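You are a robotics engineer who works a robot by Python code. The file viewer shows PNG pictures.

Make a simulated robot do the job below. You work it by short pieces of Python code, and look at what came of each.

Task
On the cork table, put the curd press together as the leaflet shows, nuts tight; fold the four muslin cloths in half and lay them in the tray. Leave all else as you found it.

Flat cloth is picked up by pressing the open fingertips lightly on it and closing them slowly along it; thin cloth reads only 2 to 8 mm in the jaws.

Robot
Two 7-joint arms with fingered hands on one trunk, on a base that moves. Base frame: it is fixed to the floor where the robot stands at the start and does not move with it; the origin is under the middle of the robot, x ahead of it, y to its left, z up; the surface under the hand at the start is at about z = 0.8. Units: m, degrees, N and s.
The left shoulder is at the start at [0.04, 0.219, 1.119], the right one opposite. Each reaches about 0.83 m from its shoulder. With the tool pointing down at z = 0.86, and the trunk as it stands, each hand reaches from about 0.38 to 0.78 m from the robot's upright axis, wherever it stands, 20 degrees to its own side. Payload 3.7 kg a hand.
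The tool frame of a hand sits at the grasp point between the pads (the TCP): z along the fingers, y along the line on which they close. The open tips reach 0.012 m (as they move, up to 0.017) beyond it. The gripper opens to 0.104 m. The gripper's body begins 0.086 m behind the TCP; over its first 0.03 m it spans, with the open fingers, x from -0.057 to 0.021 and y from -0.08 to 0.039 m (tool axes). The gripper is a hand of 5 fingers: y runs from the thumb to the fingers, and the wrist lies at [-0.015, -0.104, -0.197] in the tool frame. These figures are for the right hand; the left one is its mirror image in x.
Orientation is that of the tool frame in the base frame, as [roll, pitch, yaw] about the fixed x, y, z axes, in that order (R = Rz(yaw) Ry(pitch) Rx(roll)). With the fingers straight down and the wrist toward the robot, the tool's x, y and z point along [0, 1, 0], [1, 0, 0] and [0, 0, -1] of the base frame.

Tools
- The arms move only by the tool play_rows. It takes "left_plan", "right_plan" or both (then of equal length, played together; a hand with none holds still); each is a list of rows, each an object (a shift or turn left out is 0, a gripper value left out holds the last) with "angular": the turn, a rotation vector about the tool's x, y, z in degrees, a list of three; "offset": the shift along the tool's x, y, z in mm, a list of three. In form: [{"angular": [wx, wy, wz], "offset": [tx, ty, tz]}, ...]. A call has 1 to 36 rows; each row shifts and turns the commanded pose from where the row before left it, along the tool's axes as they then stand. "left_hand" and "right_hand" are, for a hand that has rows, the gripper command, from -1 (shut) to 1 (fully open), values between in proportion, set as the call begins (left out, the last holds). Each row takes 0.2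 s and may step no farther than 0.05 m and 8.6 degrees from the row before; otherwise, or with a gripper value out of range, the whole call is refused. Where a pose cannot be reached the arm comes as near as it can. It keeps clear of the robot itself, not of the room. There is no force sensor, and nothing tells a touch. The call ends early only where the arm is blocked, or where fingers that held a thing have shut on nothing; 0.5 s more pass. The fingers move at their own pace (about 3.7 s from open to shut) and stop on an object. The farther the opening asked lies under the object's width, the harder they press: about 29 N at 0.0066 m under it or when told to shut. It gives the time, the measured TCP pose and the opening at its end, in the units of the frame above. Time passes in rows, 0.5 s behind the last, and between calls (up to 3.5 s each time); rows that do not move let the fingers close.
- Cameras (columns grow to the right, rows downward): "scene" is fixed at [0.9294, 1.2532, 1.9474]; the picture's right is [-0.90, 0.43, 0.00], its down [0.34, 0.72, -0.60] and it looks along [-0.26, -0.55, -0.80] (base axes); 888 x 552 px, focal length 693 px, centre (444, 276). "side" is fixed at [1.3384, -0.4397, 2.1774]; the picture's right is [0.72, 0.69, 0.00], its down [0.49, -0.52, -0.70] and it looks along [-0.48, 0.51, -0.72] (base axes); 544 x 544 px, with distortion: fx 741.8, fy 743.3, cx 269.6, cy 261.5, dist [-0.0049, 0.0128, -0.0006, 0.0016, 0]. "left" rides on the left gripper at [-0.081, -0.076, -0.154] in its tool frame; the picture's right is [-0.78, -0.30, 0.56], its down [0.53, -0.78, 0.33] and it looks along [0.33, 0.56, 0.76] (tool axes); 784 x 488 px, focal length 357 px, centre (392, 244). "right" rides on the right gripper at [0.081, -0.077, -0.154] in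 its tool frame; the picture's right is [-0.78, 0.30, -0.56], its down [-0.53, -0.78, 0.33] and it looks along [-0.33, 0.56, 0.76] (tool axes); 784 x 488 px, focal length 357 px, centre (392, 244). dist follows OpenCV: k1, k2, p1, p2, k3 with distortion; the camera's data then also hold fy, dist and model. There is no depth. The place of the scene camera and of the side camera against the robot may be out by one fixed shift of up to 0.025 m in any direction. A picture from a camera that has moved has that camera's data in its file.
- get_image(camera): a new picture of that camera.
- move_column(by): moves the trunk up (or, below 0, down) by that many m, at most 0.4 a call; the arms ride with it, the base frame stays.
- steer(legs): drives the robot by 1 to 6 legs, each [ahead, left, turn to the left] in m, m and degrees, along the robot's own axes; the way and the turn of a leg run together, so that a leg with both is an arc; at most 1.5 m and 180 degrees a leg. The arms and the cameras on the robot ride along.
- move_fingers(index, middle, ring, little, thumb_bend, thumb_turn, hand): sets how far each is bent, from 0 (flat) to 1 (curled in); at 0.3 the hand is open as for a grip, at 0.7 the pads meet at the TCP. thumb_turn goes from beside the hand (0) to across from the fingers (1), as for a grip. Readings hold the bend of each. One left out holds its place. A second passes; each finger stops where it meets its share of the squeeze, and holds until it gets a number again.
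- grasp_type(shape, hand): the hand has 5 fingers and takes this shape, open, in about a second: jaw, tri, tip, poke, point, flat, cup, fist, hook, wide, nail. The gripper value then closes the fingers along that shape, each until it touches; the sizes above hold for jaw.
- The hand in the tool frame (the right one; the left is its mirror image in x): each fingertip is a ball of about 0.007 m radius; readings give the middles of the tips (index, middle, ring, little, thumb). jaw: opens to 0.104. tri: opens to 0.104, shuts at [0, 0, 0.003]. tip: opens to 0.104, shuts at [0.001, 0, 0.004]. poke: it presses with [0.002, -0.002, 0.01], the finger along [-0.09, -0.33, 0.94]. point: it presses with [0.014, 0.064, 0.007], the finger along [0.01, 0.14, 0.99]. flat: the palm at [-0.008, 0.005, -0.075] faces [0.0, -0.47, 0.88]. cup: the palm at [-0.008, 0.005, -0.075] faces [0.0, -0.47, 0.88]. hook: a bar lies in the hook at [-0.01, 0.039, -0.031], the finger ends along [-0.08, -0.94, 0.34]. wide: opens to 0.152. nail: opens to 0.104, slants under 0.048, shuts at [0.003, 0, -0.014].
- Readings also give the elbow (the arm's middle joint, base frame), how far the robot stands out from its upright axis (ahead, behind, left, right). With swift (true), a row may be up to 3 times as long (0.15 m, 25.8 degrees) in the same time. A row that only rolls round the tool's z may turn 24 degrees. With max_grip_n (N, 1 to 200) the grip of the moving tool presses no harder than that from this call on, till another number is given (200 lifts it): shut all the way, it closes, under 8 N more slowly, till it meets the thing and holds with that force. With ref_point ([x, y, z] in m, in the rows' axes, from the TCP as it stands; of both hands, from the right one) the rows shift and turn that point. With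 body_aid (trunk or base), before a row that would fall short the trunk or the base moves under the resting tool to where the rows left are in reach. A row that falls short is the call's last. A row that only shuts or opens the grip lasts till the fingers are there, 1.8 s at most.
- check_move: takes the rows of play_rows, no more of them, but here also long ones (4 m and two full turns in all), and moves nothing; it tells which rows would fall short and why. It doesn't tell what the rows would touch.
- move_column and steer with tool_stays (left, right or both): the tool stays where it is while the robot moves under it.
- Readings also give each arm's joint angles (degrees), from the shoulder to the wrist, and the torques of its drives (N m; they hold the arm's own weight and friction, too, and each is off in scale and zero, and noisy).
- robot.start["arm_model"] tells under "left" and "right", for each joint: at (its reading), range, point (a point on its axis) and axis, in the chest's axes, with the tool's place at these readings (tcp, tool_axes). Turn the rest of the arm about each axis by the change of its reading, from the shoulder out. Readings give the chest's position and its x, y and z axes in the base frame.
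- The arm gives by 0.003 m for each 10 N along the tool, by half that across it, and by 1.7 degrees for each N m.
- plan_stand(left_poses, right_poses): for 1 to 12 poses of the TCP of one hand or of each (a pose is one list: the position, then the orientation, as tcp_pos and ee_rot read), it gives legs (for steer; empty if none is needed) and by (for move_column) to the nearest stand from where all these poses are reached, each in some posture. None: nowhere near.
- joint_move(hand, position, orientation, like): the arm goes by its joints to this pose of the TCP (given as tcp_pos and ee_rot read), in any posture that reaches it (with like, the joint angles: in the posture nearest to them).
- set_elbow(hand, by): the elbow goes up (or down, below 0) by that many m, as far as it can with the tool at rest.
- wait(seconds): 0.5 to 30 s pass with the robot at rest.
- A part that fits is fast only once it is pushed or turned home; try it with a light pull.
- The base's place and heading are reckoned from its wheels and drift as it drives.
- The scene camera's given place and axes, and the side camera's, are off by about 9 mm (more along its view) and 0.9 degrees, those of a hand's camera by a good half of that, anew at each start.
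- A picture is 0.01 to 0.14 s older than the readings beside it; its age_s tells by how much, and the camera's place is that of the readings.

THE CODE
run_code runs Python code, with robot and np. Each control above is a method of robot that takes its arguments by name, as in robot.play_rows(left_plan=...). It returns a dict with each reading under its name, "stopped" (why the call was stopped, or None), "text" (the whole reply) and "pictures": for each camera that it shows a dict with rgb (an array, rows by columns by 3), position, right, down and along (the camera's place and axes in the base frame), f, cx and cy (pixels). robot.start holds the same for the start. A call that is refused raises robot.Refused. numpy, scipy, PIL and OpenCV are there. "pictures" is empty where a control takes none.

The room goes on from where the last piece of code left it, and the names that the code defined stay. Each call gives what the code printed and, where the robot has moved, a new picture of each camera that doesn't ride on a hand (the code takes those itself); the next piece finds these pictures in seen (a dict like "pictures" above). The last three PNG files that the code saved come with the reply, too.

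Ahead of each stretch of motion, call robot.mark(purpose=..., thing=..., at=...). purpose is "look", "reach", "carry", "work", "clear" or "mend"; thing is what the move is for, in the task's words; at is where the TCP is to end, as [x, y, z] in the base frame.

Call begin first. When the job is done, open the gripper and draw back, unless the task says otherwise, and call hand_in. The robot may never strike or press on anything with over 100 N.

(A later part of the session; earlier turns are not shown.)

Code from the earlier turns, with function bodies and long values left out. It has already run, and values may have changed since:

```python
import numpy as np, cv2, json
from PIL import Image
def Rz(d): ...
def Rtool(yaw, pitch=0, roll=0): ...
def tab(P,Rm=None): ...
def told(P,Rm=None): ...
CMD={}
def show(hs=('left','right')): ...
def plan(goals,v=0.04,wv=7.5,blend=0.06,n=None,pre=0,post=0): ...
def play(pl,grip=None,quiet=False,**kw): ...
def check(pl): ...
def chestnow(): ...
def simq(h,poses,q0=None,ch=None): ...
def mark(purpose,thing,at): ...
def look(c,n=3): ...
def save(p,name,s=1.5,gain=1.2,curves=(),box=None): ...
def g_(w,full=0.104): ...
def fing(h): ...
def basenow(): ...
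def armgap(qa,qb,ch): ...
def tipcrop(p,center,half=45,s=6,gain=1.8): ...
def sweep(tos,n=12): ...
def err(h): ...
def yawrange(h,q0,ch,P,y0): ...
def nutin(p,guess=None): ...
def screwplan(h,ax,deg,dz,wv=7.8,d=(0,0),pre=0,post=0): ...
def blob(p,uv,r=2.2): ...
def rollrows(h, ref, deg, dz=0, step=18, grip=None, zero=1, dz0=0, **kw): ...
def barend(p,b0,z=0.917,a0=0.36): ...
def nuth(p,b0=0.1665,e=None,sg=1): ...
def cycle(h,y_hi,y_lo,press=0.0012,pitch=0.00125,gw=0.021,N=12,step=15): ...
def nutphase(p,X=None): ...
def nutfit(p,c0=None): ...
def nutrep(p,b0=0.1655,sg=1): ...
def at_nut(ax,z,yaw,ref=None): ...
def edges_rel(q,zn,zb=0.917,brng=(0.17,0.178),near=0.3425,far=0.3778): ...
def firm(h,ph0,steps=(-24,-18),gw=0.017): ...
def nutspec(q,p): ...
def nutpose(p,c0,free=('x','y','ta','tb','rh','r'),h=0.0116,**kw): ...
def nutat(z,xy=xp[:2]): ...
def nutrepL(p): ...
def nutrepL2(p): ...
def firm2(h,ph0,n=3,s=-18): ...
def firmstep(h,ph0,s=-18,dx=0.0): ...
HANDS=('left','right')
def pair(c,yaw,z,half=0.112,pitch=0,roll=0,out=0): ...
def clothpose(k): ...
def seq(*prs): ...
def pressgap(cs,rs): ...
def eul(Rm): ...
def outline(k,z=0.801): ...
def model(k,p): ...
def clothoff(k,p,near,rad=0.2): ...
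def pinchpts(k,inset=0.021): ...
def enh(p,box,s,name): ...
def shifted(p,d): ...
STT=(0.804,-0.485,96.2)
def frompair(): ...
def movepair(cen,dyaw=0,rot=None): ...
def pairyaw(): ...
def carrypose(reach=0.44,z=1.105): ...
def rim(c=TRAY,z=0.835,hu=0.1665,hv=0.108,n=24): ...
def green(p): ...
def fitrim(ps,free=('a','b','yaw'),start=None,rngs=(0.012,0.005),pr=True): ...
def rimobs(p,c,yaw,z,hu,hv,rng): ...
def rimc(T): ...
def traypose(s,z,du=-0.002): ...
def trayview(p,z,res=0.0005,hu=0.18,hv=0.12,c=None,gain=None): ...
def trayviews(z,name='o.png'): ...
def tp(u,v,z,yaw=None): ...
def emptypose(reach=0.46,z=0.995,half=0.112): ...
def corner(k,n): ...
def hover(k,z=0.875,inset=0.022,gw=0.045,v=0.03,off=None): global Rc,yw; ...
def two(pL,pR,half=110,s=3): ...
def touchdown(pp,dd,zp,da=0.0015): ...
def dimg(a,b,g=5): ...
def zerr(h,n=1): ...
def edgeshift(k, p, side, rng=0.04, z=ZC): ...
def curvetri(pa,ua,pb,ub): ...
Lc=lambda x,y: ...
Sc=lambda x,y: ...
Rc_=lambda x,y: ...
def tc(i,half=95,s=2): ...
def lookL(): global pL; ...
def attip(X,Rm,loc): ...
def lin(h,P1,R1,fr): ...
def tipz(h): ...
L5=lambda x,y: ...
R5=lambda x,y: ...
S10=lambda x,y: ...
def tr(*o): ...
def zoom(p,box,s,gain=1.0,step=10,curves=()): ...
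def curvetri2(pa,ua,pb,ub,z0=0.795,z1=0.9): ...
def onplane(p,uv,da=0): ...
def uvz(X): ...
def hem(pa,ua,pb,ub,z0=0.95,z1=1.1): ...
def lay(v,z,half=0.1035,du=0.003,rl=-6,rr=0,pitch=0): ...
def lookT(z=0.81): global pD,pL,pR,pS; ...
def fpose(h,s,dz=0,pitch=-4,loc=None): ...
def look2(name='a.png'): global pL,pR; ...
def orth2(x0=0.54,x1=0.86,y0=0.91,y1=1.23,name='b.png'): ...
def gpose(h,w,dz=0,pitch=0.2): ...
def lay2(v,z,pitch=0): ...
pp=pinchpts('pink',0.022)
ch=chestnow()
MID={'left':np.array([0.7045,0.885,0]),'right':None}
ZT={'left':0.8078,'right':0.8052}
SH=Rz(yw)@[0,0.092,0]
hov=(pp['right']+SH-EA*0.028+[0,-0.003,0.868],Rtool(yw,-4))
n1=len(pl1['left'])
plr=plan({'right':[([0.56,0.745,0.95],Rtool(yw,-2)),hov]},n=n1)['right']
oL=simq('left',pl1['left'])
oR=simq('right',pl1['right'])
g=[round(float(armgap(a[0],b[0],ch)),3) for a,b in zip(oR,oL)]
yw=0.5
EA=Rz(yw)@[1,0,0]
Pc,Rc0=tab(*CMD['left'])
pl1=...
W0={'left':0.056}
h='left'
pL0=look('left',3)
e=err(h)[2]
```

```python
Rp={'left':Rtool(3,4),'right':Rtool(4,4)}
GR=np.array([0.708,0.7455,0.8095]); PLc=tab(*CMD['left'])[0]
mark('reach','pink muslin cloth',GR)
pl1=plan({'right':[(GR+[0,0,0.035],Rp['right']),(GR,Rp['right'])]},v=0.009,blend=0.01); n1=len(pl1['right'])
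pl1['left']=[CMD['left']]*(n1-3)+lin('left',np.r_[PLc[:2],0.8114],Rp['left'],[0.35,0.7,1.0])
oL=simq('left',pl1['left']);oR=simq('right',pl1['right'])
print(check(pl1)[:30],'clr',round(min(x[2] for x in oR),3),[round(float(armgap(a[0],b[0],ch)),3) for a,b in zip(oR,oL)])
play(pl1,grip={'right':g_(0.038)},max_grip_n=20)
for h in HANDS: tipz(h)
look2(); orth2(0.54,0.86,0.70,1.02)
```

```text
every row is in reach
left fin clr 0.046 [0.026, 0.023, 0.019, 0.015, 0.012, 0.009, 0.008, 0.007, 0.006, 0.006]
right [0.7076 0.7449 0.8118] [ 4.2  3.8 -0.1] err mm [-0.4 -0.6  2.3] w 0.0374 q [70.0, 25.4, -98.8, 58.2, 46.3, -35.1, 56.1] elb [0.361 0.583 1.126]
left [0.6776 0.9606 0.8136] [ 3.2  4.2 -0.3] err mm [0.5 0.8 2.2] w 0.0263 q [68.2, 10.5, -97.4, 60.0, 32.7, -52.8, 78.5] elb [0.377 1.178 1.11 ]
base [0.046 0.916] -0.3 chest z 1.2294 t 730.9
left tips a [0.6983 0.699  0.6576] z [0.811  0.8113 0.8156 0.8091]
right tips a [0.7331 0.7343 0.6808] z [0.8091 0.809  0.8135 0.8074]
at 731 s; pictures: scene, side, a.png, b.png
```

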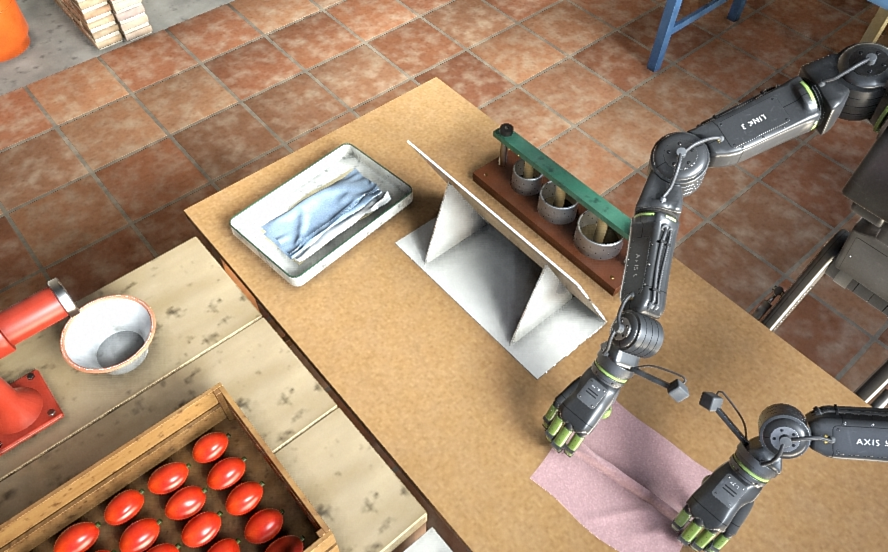

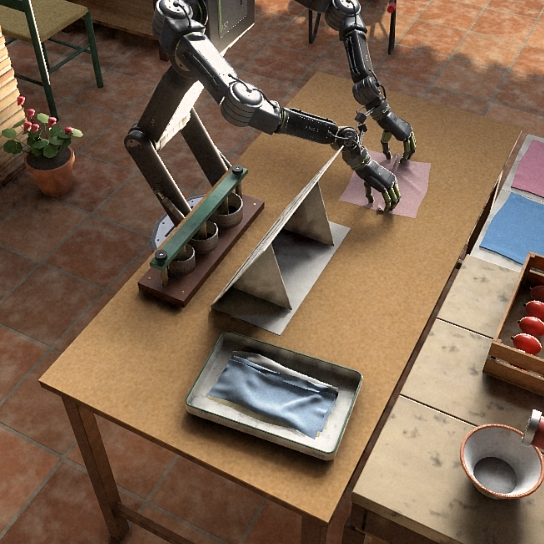

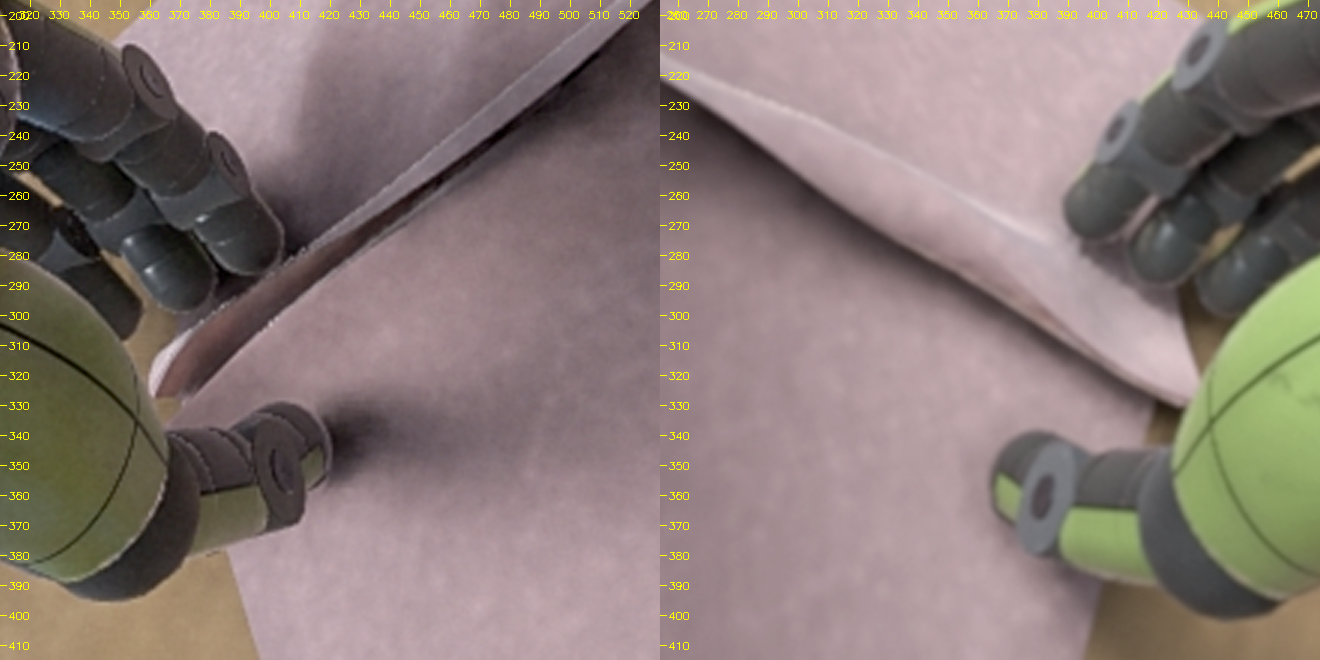

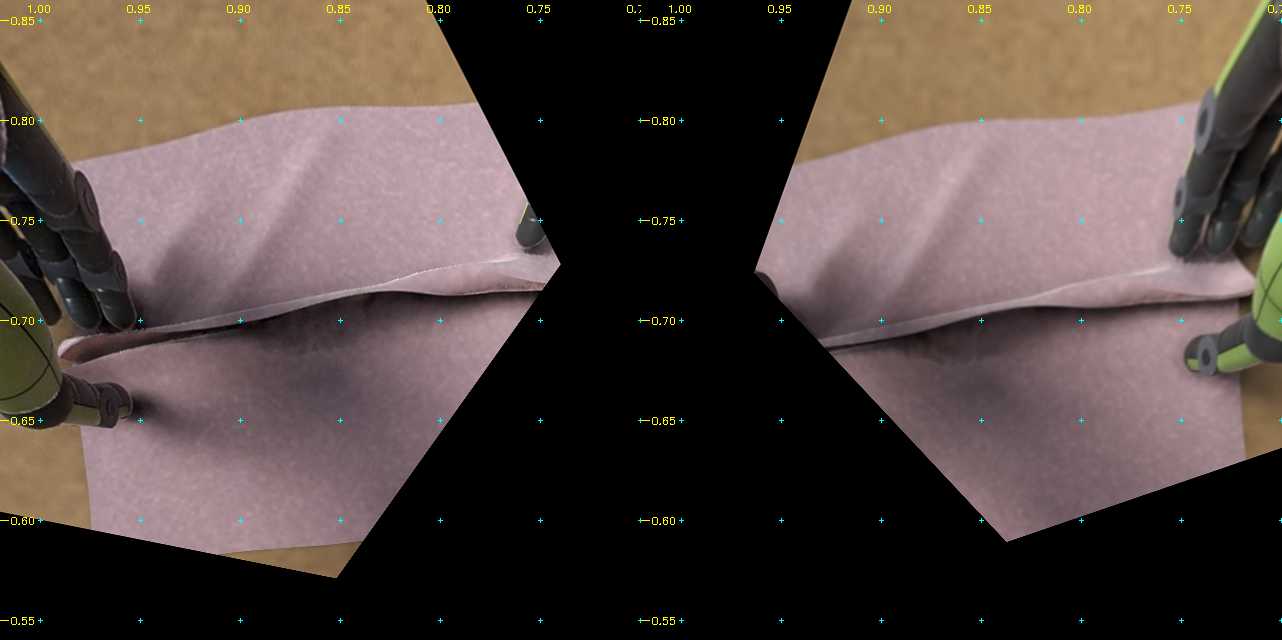

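```python
import inspect
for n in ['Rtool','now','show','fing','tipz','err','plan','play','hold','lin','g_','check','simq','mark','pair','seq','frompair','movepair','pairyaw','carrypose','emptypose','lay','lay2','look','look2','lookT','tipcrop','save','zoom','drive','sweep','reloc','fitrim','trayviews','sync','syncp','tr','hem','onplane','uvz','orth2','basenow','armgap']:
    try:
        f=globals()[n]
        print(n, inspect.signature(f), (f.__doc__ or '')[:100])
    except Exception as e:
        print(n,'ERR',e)
print(show())
print(CMD)
print(Rp, EA)
```

```text
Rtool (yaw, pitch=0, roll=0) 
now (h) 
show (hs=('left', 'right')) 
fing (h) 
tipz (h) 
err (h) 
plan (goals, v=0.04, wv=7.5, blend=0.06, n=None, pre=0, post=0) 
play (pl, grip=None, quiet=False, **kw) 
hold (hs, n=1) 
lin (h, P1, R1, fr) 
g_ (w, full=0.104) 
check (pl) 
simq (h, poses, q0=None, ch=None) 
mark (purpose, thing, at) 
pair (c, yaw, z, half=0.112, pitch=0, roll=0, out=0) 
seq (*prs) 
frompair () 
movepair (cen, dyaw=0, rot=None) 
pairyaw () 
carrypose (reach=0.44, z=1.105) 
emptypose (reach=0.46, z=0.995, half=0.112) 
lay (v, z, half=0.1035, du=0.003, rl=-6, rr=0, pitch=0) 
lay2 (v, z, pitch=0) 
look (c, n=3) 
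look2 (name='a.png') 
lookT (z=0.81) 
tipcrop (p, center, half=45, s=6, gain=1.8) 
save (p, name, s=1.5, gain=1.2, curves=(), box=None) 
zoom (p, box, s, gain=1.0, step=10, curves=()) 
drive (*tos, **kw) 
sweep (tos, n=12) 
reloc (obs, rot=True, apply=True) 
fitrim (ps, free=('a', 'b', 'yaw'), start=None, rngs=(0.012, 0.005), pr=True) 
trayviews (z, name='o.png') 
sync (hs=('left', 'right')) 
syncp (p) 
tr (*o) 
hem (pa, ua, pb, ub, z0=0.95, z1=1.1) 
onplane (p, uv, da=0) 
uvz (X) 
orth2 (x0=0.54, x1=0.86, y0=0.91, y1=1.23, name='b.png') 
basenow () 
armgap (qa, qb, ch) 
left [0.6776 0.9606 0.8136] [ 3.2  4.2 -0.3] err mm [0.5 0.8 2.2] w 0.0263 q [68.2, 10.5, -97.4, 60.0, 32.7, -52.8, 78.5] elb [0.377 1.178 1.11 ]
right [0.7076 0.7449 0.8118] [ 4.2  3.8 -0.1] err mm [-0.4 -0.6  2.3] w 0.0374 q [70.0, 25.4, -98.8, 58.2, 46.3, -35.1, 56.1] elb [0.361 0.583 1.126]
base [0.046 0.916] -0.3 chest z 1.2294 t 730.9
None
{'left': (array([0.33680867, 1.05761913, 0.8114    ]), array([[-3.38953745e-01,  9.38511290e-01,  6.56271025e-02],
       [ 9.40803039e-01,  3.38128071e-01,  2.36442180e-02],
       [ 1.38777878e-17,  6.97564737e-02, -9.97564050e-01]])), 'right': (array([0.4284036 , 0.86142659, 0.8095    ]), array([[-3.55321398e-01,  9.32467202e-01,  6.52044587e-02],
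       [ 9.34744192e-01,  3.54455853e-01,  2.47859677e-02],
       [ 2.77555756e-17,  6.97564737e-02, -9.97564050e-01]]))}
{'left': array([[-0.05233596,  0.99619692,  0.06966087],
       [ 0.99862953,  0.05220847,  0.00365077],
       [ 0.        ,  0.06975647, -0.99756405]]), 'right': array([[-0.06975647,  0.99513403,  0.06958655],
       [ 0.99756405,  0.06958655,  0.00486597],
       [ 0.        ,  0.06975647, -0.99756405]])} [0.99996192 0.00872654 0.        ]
at 731 s; pictures: none, as the robot has not moved
```

```python
import dis
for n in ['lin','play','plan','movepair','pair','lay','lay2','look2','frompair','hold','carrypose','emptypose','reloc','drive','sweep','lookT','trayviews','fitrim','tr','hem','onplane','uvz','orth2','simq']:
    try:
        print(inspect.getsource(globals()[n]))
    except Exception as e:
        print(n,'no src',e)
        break
r_=look2('a.png')
print(type(r_))
print(fing('left'),fing('right'))
```

```text
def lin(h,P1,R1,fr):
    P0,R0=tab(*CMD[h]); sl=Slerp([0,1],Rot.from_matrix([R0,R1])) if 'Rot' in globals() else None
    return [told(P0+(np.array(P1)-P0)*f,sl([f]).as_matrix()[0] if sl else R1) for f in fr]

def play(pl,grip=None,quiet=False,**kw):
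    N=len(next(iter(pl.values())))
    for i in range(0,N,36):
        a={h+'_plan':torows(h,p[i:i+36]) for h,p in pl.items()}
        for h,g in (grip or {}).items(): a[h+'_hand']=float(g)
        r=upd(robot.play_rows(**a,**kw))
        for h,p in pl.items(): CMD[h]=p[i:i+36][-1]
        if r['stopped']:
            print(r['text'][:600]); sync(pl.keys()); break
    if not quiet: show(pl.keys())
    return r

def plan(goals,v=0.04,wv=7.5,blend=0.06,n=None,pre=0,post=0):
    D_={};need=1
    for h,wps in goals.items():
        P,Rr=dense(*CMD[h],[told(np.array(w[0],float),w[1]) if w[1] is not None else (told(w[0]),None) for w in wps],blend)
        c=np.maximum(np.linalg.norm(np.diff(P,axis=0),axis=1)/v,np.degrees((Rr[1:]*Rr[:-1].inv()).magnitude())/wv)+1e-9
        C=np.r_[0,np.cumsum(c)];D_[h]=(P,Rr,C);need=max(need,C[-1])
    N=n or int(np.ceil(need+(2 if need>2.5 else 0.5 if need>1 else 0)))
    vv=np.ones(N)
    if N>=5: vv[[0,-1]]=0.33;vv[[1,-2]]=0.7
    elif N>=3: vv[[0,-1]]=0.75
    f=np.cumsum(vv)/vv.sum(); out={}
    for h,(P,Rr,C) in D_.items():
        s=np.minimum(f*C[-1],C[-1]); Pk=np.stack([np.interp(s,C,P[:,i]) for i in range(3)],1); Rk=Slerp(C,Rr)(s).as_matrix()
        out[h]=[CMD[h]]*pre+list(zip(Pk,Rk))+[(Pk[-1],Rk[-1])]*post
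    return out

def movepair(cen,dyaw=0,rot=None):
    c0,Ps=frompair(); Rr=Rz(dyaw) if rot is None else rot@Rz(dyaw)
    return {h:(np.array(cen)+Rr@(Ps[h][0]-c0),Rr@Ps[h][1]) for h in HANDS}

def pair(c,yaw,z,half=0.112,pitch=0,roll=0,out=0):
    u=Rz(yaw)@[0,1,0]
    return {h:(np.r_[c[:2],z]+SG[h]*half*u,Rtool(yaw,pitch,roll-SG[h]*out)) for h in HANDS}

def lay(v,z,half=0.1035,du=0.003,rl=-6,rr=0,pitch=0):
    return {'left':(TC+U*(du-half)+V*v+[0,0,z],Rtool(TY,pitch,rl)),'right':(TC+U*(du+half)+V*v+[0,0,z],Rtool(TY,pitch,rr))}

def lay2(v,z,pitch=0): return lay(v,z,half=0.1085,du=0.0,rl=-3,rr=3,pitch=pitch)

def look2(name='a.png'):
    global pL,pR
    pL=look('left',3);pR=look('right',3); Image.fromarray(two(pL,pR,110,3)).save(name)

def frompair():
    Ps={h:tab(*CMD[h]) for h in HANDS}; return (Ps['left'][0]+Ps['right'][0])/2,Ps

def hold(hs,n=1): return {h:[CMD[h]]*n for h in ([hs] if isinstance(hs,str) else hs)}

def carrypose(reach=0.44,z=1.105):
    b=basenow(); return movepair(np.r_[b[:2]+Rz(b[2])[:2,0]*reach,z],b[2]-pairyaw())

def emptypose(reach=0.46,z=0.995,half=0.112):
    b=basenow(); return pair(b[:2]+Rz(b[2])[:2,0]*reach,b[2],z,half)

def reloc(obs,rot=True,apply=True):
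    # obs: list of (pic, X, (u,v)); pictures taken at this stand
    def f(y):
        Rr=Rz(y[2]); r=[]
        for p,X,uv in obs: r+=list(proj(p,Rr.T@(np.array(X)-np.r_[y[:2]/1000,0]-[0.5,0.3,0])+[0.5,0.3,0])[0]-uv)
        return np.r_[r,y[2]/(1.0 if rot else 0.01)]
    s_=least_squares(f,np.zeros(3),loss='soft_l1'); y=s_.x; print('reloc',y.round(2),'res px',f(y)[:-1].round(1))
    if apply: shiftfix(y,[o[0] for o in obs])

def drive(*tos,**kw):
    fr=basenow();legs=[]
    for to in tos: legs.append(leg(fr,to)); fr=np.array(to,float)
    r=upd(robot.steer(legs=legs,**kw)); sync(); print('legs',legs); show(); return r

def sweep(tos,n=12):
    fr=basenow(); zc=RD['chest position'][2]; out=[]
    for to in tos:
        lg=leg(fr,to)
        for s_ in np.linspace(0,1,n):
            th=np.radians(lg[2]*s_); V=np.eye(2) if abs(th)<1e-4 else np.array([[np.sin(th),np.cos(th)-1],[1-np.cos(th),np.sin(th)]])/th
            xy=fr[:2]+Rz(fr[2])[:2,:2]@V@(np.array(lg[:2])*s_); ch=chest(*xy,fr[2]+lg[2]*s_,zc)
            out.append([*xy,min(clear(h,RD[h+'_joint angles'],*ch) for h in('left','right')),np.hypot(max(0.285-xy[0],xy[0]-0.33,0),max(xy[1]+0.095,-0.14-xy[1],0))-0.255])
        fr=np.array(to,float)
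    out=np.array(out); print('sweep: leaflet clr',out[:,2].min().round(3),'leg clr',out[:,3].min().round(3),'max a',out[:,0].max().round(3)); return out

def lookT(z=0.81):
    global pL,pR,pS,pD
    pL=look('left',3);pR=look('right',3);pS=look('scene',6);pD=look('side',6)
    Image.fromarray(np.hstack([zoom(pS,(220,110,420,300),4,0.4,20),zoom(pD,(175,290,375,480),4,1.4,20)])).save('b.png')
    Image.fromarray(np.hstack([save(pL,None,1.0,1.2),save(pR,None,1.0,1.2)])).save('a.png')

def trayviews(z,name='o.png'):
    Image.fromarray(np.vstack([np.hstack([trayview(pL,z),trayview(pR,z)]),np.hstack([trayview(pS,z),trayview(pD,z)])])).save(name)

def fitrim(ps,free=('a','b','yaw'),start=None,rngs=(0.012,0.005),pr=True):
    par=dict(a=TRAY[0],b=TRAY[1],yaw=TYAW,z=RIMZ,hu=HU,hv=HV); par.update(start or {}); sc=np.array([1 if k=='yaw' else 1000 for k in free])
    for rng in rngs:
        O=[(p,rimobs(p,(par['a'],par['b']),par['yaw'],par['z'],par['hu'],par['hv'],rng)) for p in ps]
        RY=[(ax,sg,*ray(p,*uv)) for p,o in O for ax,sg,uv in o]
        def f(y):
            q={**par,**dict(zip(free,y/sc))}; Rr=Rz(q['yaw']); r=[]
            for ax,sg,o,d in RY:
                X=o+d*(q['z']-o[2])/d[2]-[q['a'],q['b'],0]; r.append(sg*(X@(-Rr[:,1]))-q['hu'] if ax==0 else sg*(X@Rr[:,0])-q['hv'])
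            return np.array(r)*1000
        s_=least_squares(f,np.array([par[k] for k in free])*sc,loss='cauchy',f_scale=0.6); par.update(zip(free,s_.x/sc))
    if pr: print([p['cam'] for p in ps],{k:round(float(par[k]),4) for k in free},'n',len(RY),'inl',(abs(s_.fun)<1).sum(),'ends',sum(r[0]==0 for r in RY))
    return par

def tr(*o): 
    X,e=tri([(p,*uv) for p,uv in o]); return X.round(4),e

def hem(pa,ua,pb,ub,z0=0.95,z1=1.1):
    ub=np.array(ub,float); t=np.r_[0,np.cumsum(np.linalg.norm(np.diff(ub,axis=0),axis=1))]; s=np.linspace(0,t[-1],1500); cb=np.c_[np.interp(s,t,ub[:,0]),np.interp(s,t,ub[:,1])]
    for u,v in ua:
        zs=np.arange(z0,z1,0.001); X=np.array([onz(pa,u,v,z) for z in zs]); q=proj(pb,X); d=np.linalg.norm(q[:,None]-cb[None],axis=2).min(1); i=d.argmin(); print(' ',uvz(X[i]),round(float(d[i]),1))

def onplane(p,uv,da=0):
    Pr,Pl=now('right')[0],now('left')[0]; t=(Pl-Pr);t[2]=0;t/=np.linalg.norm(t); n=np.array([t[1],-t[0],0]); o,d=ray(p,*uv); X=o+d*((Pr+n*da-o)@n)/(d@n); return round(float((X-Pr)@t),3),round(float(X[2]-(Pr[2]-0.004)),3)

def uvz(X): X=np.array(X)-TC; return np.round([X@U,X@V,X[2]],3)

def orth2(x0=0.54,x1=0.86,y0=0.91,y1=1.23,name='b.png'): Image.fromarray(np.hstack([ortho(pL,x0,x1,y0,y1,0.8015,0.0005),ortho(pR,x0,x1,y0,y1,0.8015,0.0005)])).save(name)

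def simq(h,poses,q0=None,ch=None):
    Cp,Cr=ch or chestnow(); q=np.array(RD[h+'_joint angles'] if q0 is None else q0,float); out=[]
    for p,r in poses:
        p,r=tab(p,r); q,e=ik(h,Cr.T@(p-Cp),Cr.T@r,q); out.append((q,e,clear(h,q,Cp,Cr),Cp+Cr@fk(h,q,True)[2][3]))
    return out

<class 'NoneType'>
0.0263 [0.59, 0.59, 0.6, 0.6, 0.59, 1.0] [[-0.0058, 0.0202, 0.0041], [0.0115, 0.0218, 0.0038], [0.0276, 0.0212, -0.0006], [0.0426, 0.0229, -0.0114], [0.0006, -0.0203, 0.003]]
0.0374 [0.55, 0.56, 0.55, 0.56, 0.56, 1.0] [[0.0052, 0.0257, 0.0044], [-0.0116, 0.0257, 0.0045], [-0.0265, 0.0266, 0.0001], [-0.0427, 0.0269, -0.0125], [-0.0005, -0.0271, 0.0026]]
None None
at 731 s; pictures: a.png
```

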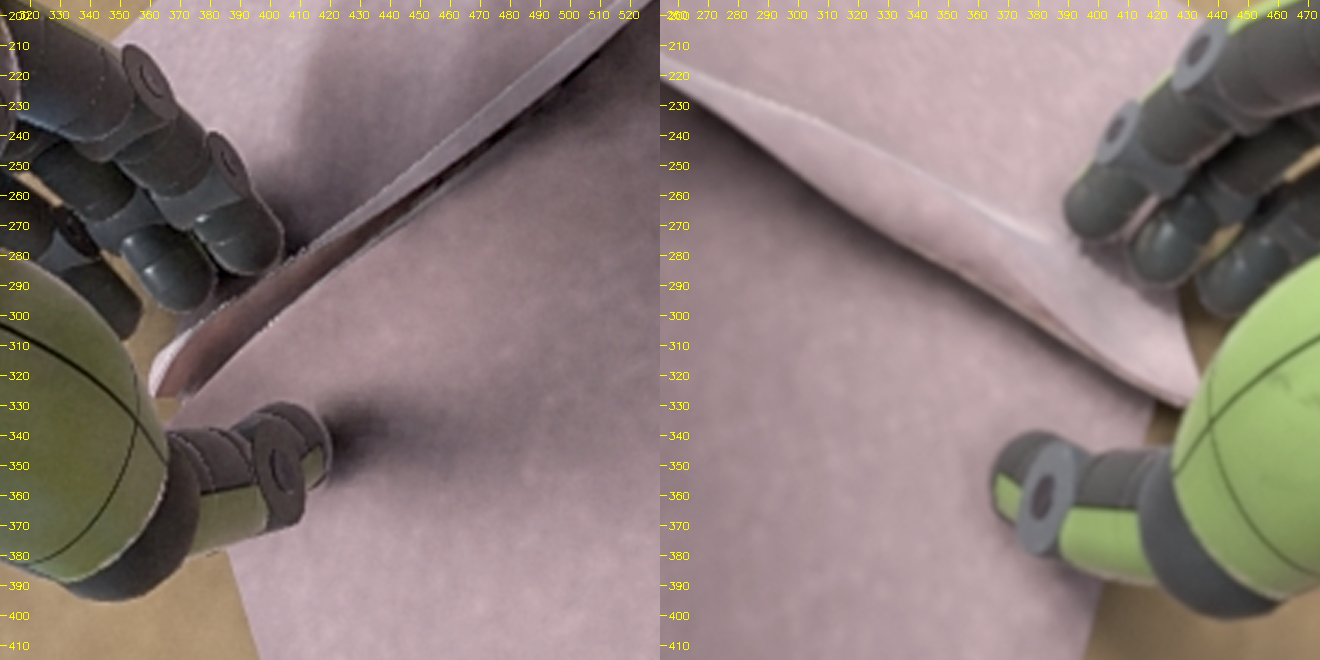

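```python
Pl,_=tab(*CMD['left']);Pr,_=tab(*CMD['right'])
fl=[0.36,0.58,0.8,1,1,1,1,1];fr_=[0.24,0.4,0.56,0.72,0.88,1,1,1]
zl=[0.8122,0.8122,0.8120,0.8117,0.8114,0.8111,0.811,0.811]
zr=[0.8102,0.8102,0.8101,0.8099,0.8096,0.8093,0.809,0.8088]
pl={'left':[told(np.r_[(Pl+EA*0.013*f)[:2],z],Rp['left']) for f,z in zip(fl,zl)],
    'right':[told(np.r_[(Pr+EA*0.018*f)[:2],z],Rp['right']) for f,z in zip(fr_,zr)]}
print([round(o[2],3) for o in simq('right',pl['right'])],[round(o[2],3) for o in simq('left',pl['left'])])
mark('work','pink muslin cloth',tab(*pl['right'][-1])[0])
play(pl,{'left':-1,'right':-1},max_grip_n=14)
fing('left');fing('right');look2('a.png')
```

```text
[np.float64(0.045), np.float64(0.044), np.float64(0.043), np.float64(0.043), np.float64(0.042), np.float64(0.042), np.float64(0.042), np.float64(0.042)] [np.float64(0.227), np.float64(0.227), np.float64(0.227), np.float64(0.227), np.float64(0.227), np.float64(0.227), np.float64(0.227), np.float64(0.227)]
left [0.6894 0.9592 0.8146] [ 3.1  4.3 -0.1] err mm [-0.7 -0.7  3.6] w 0.0 q [68.2, 8.4, -96.8, 55.0, 34.4, -50.9, 75.6] elb [0.378 1.166 1.11 ]
right [0.7245 0.7449 0.8106] [ 4.2  3.6 -0.1] err mm [-1.5 -0.8  1.8] w 0.0036 q [69.9, 21.5, -98.3, 49.8, 52.4, -32.9, 49.1] elb [0.368 0.603 1.123]
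base [0.046 0.916] -0.3 chest z 1.2293 t 732.9
0.0 [0.7, 0.71, 0.72, 0.72, 0.7, 1.0] [[-0.0036, 0.0035, 0.0038], [0.0116, 0.0009, 0.0046], [0.0284, 0.0006, 0.0007], [0.0413, 0.0027, -0.0123], [0.0015, -0.01, 0.0055]]
0.0036 [0.72, 0.72, 0.72, 0.72, 0.62, 1.0] [[0.0044, -0.0039, 0.0007], [-0.0107, 0.0006, 0.0027], [-0.0262, -0.0003, 0.0008], [-0.0428, 0.0013, -0.0124], [0.0001, -0.0177, 0.003]]
at 734 s; pictures: scene, side, a.png
```

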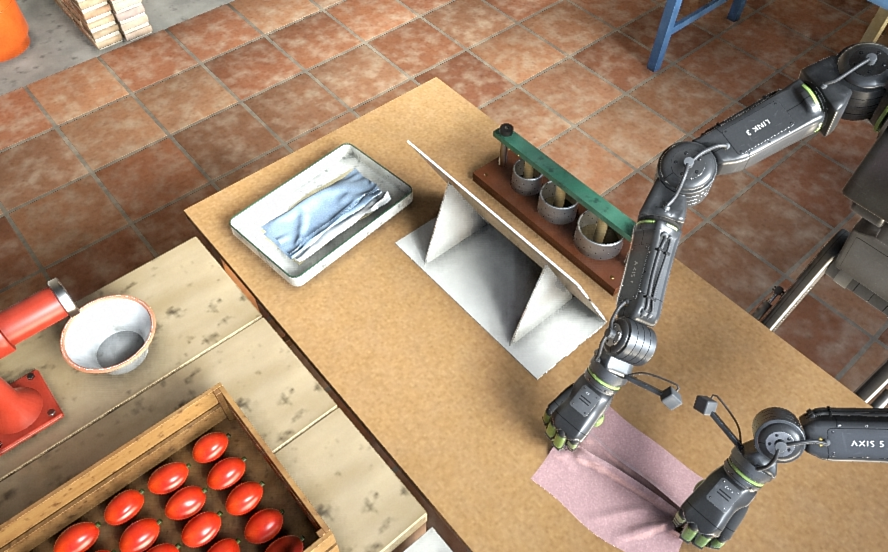

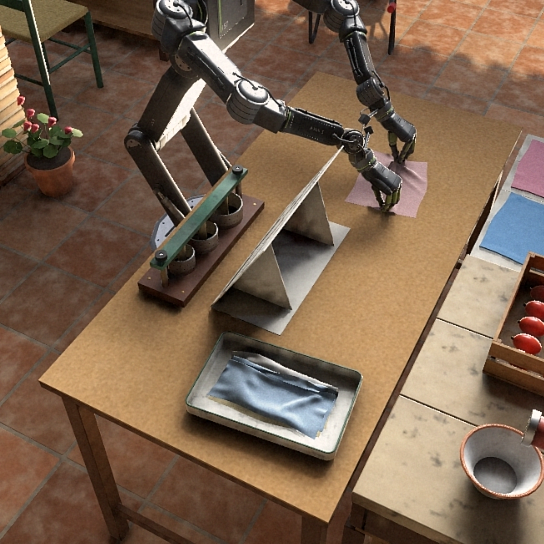

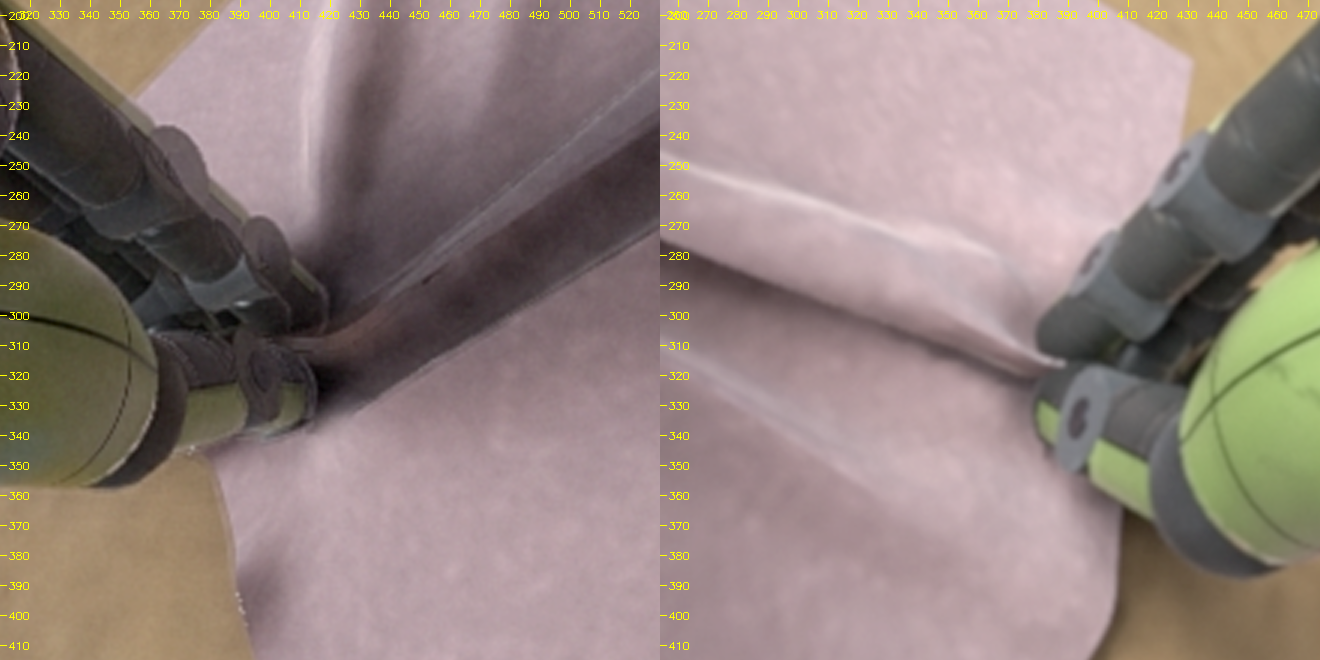

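```python
c0,_=frompair()
g=movepair(c0+[0,0,0.045])
pl=plan(seq(g),v=0.008)
print(len(pl['left']),[round(o[2],3) for o in simq('right',pl['right'])])
mark('carry','pink muslin cloth',g['right'][0])
play(pl,{'left':-1,'right':-1},max_grip_n=14)
fing('left');fing('right');look2('a.png')
```

```text
8 [np.float64(0.042), np.float64(0.043), np.float64(0.044), np.float64(0.045), np.float64(0.046), np.float64(0.048), np.float64(0.048), np.float64(0.049)]
left [0.6911 0.9603 0.8564] [3.3 4.4 0. ] err mm [1.  0.4 0.4] w 0.0 q [71.7, 11.5, -94.6, 62.3, 36.0, -56.6, 74.6] elb [0.383 1.183 1.13 ]
right [0.7254 0.7451 0.8549] [ 4.1  3.9 -0.1] err mm [-0.6 -0.5  1.1] w 0.0 q [73.9, 25.6, -96.7, 58.5, 51.8, -38.7, 50.4] elb [0.367 0.582 1.146]
base [0.046 0.916] -0.3 chest z 1.2292 t 736.1
0.0 [0.7, 0.71, 0.72, 0.72, 0.7, 1.0] [[-0.0084, 0.0018, 0.0043], [0.0116, 0.0009, 0.0046], [0.0284, 0.0006, 0.0007], [0.0413, 0.0027, -0.0123], [-0.0003, -0.0091, 0.0051]]
0.0 [0.72, 0.72, 0.72, 0.72, 0.64, 1.0] [[0.0031, -0.0023, 0.002], [-0.0105, -0.0015, 0.003], [-0.0262, -0.0003, 0.0008], [-0.0425, 0.002, -0.0119], [-0.0016, -0.0129, 0.0021]]
at 736 s; pictures: scene, side, a.png
```

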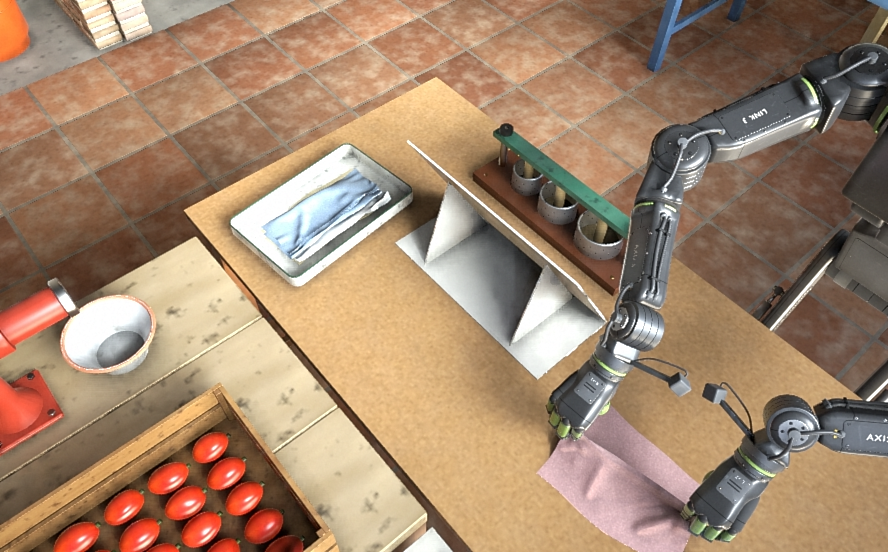

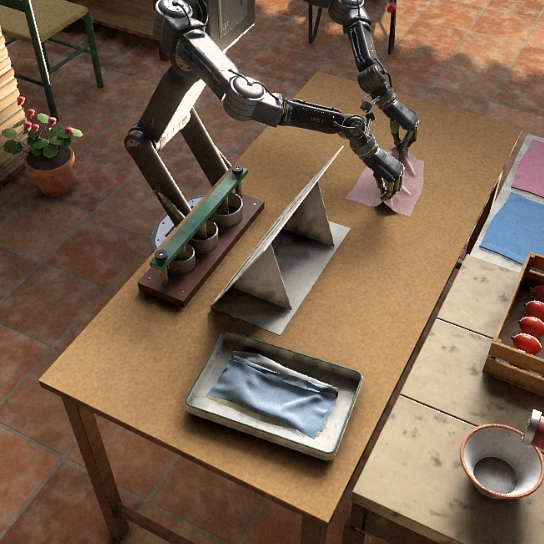

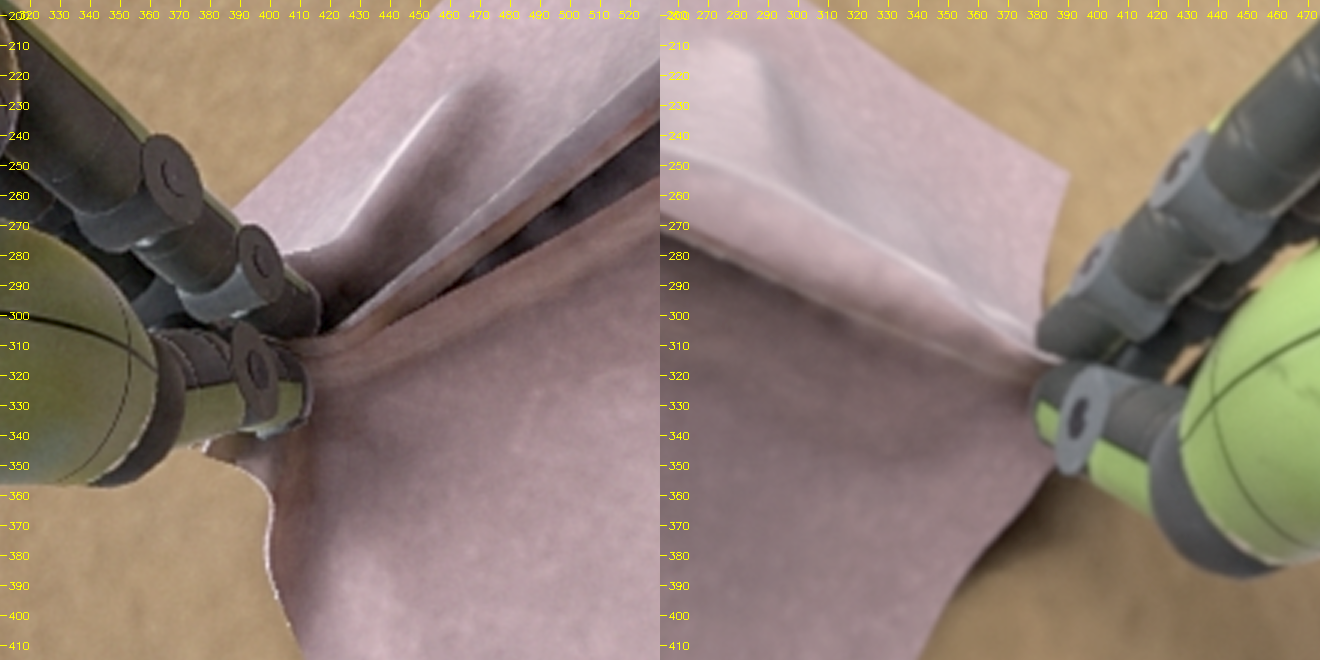

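```python
c0,_=frompair(); b=basenow(); print(c0,pairyaw(),b)
cen=b[:2]+Rz(b[2])[:2,0]*0.45
g1=movepair(c0+[-0.01,0.008,0.085],-1.0)
g2=pair(cen,b[2],1.105,0.105,0,0,3)
pl=plan(seq(g1,g2),v=0.022,blend=0.06)
sl_=simq('left',pl['left']);sr_=simq('right',pl['right'])
print(len(pl['left']))
for a_,b_,pa,pb in zip(sl_,sr_,pl['left'],pl['right']):
    print(tab(*pa)[0].round(3),tab(*pb)[0].round(3),round(np.linalg.norm(pa[0]-pb[0]),4),'clr',round(a_[2],3),round(b_[2],3),'e',np.round(a_[1],4),np.round(b_[1],4),'gap',np.round(armgap(a_[0],b_[0],chestnow()),3))
print(check(pl))
```

```text
[0.70803413 0.85278521 0.8549    ] 9.519814240560068 [ 0.04621951  0.9159819  -0.31314338]
19
[0.689 0.961 0.862] [0.725 0.746 0.861] 0.2172 clr 0.227 0.05 e 0.0001 0.0 gap 0.009
[0.688 0.962 0.876] [0.723 0.748 0.875] 0.2171 clr 0.229 0.054 e 0.0 0.0 gap 0.008
[0.686 0.964 0.895] [0.72  0.749 0.896] 0.2169 clr 0.232 0.06 e 0.0 0.0 gap 0.008
[0.682 0.966 0.914] [0.714 0.752 0.916] 0.2162 clr 0.236 0.07 e 0.0 0.0 gap 0.007
[0.674 0.969 0.931] [0.703 0.755 0.934] 0.2158 clr 0.242 0.076 e 0.0 0.0 gap 0.007
[0.665 0.972 0.948] [0.691 0.759 0.951] 0.2151 clr 0.25 0.079 e 0.0 0.0 gap 0.007
[0.653 0.976 0.964] [0.677 0.763 0.966] 0.2144 clr 0.259 0.084 e 0.0 0.0 gap 0.006
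[0.64  0.98  0.978] [0.661 0.767 0.979] 0.2138 clr 0.27 0.089 e 0.0 0.0 gap 0.006
[0.626 0.983 0.991] [0.644 0.771 0.992] 0.2133 clr 0.282 0.093 e 0.0 0.0 gap 0.007
[0.612 0.987 1.003] [0.628 0.775 1.004] 0.2128 clr 0.295 0.098 e 0.0 0.0 gap 0.007
[0.597 0.991 1.016] [0.612 0.779 1.017] 0.2124 clr 0.308 0.102 e 0.0 0.0 gap 0.008
[0.583 0.995 1.029] [0.595 0.783 1.029] 0.212 clr 0.322 0.109 e 0.0 0.0 gap 0.008
[0.569 0.999 1.041] [0.579 0.788 1.042] 0.2116 clr 0.336 0.112 e 0.0 0.0 gap 0.009
[0.554 1.003 1.054] [0.562 0.792 1.054] 0.2112 clr 0.351 0.117 e 0.0 0.0 gap 0.01
[0.54  1.007 1.067] [0.546 0.796 1.067] 0.2109 clr 0.367 0.124 e 0.0 0.0 gap 0.01
[0.526 1.011 1.079] [0.529 0.8   1.08 ] 0.2106 clr 0.376 0.135 e 0.0 0.0 gap 0.011
[0.512 1.015 1.092] [0.513 0.804 1.092] 0.2103 clr 0.383 0.147 e 0.0 0.0 gap 0.012
[0.502 1.017 1.101] [0.501 0.807 1.101] 0.2101 clr 0.387 0.157 e 0.0 0.0 gap 0.013
[0.497 1.019 1.105] [0.496 0.809 1.105] 0.21 clr 0.39 0.161 e 0.0001 0.0001 gap 0.013
every row is in reach
left fingertips at the last pose, as now bent (base frame): [[0.15, 1.054, 1.101], [0.144, 1.072, 1.099], [0.138, 1.088, 1.102], [0.136, 1.102, 1.114], [0.138, 1.058, 1.099]]
right fingertips at the last pose, as now bent (base frame): [[0.204, 0.862, 1.103], [0.207, 0.85, 1.102], [0.214, 0.834, 1.103], [0.22, 0.82, 1.115], [0.194, 0.854, 1.103]]
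at 736 s; pictures: scene, side
```

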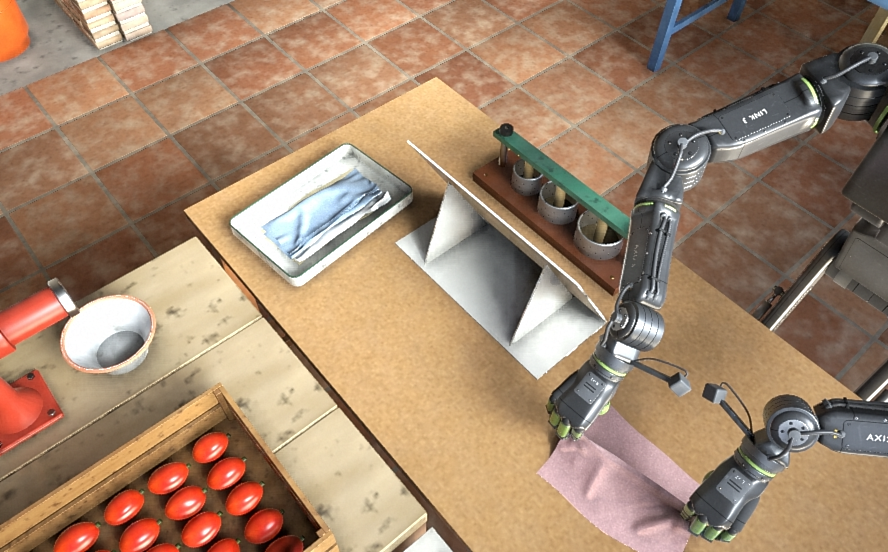

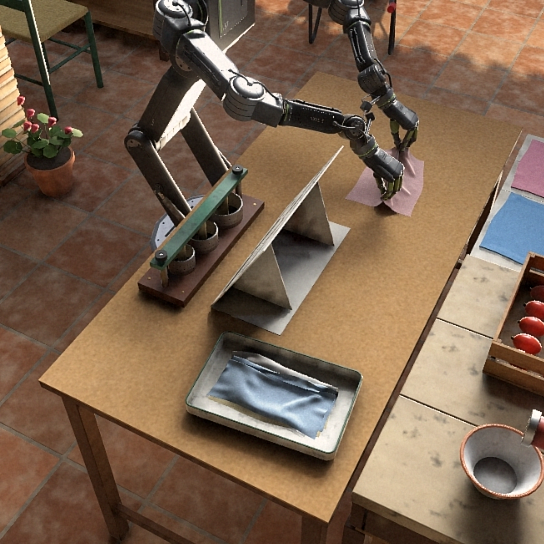

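```python
mark('carry','pink muslin cloth',g2['right'][0])
pl=plan(seq(g1,g2),v=0.018,blend=0.05)
play(pl,{'left':-1,'right':-1},max_grip_n=14)
fing('left');fing('right')
pL=look('left',3);pR=look('right',3)
Image.fromarray(np.hstack([save(pL,None,1.0,1.2),save(pR,None,1.0,1.2)])).save('a.png')
```

```text
left [0.4958 1.0176 1.1036] [-0.1  0.1 -3.1] err mm [-1.  -0.9 -1.4] w 0.0 q [95.5, 40.2, -81.0, 123.2, 63.7, -90.4, 82.2] elb [0.339 1.329 1.256]
right [0.4948 0.8088 1.1057] [-0.4 -0.1  3. ] err mm [-0.9  0.2  0.7] w 0.0 q [101.0, 43.2, -86.7, 124.0, 66.4, -86.3, 82.8] elb [0.325 0.498 1.277]
base [0.046 0.916] -0.3 chest z 1.2281 t 741.6
0.0 [0.7, 0.71, 0.72, 0.72, 0.7, 1.0] [[-0.0084, 0.0018, 0.0043], [0.0116, 0.0009, 0.0046], [0.0284, 0.0006, 0.0007], [0.0413, 0.0027, -0.0123], [0.0001, -0.009, 0.0052]]
0.0 [0.72, 0.72, 0.72, 0.72, 0.64, 1.0] [[0.0029, -0.0014, 0.0018], [-0.0105, -0.0015, 0.003], [-0.0262, -0.0003, 0.0008], [-0.0425, 0.002, -0.0119], [-0.0019, -0.0115, 0.0022]]
at 742 s; pictures: scene, side, a.png
```

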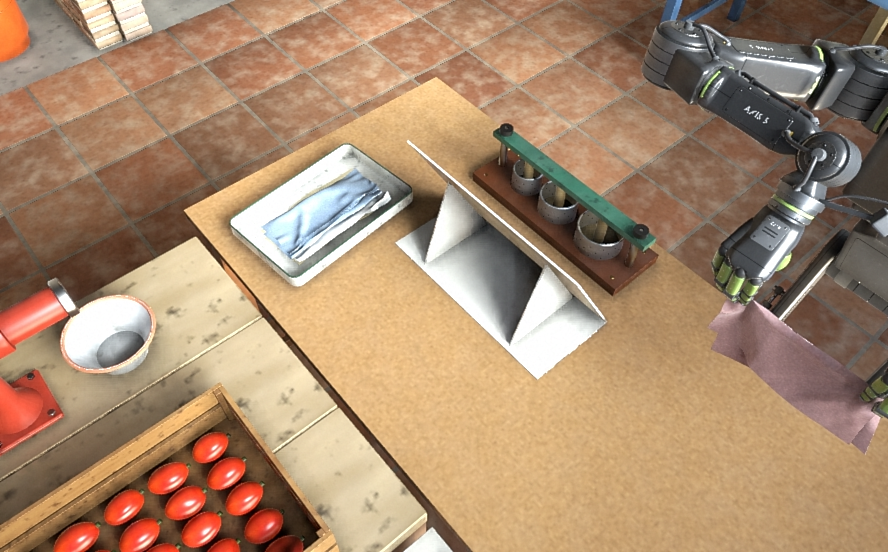

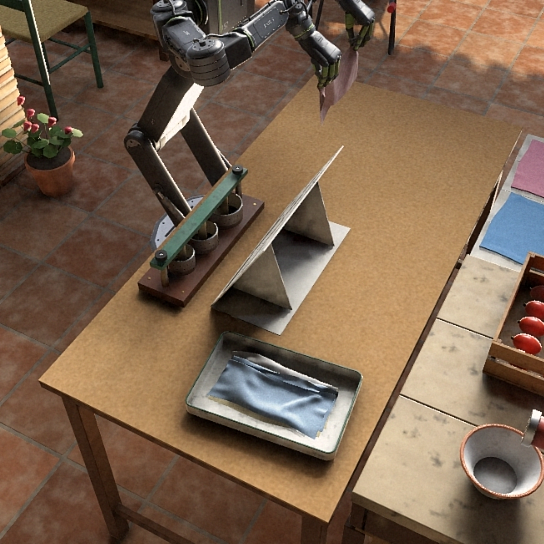

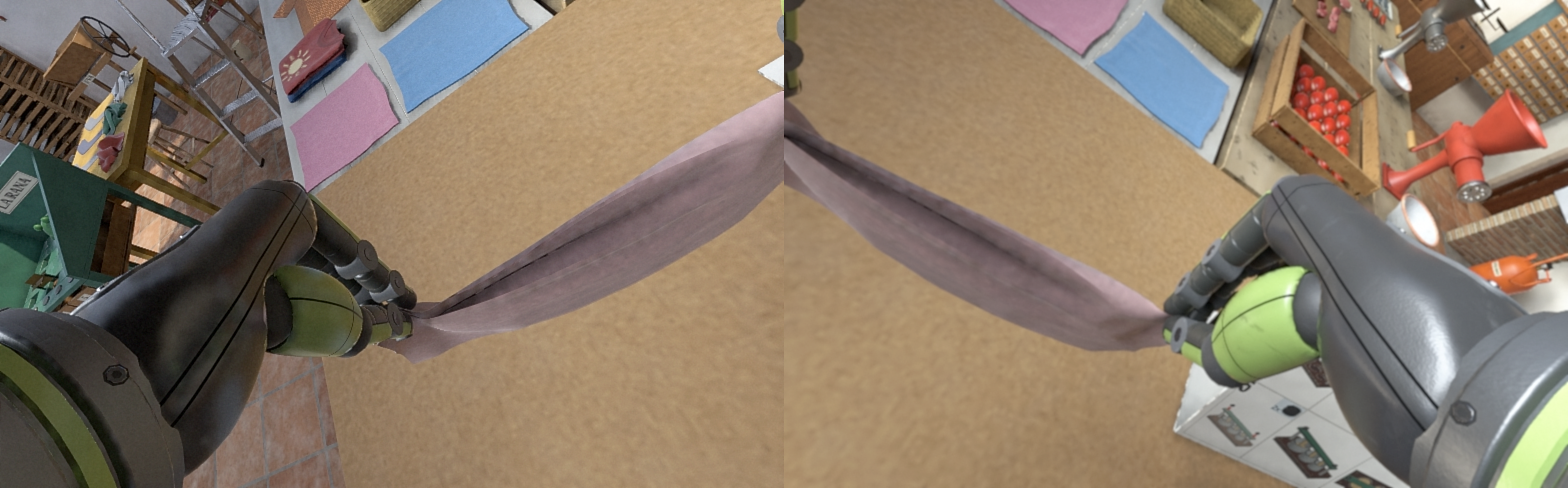

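```python
pS=look('scene',6);pD=look('side',6)
Image.fromarray(np.hstack([zoom(pS,(690,270,888,468),4,0.8,20),zoom(pD,(290,0,400,132),6,1.6,20)[:792]])).save('b.png')
Image.fromarray(np.hstack([zoom(pL,(360,80,784,380),2,2.0,20),zoom(pR,(0,80,424,380),2,2.0,20)])).save('a.png')
route=[(-0.14,-0.12,0),(0.30,-0.57,90)]; _=sweep(route+[STT])
```

```text
sweep: leaflet clr 0.11 leg clr 0.159 max a 0.804
at 742 s; pictures: b.png, a.png
```

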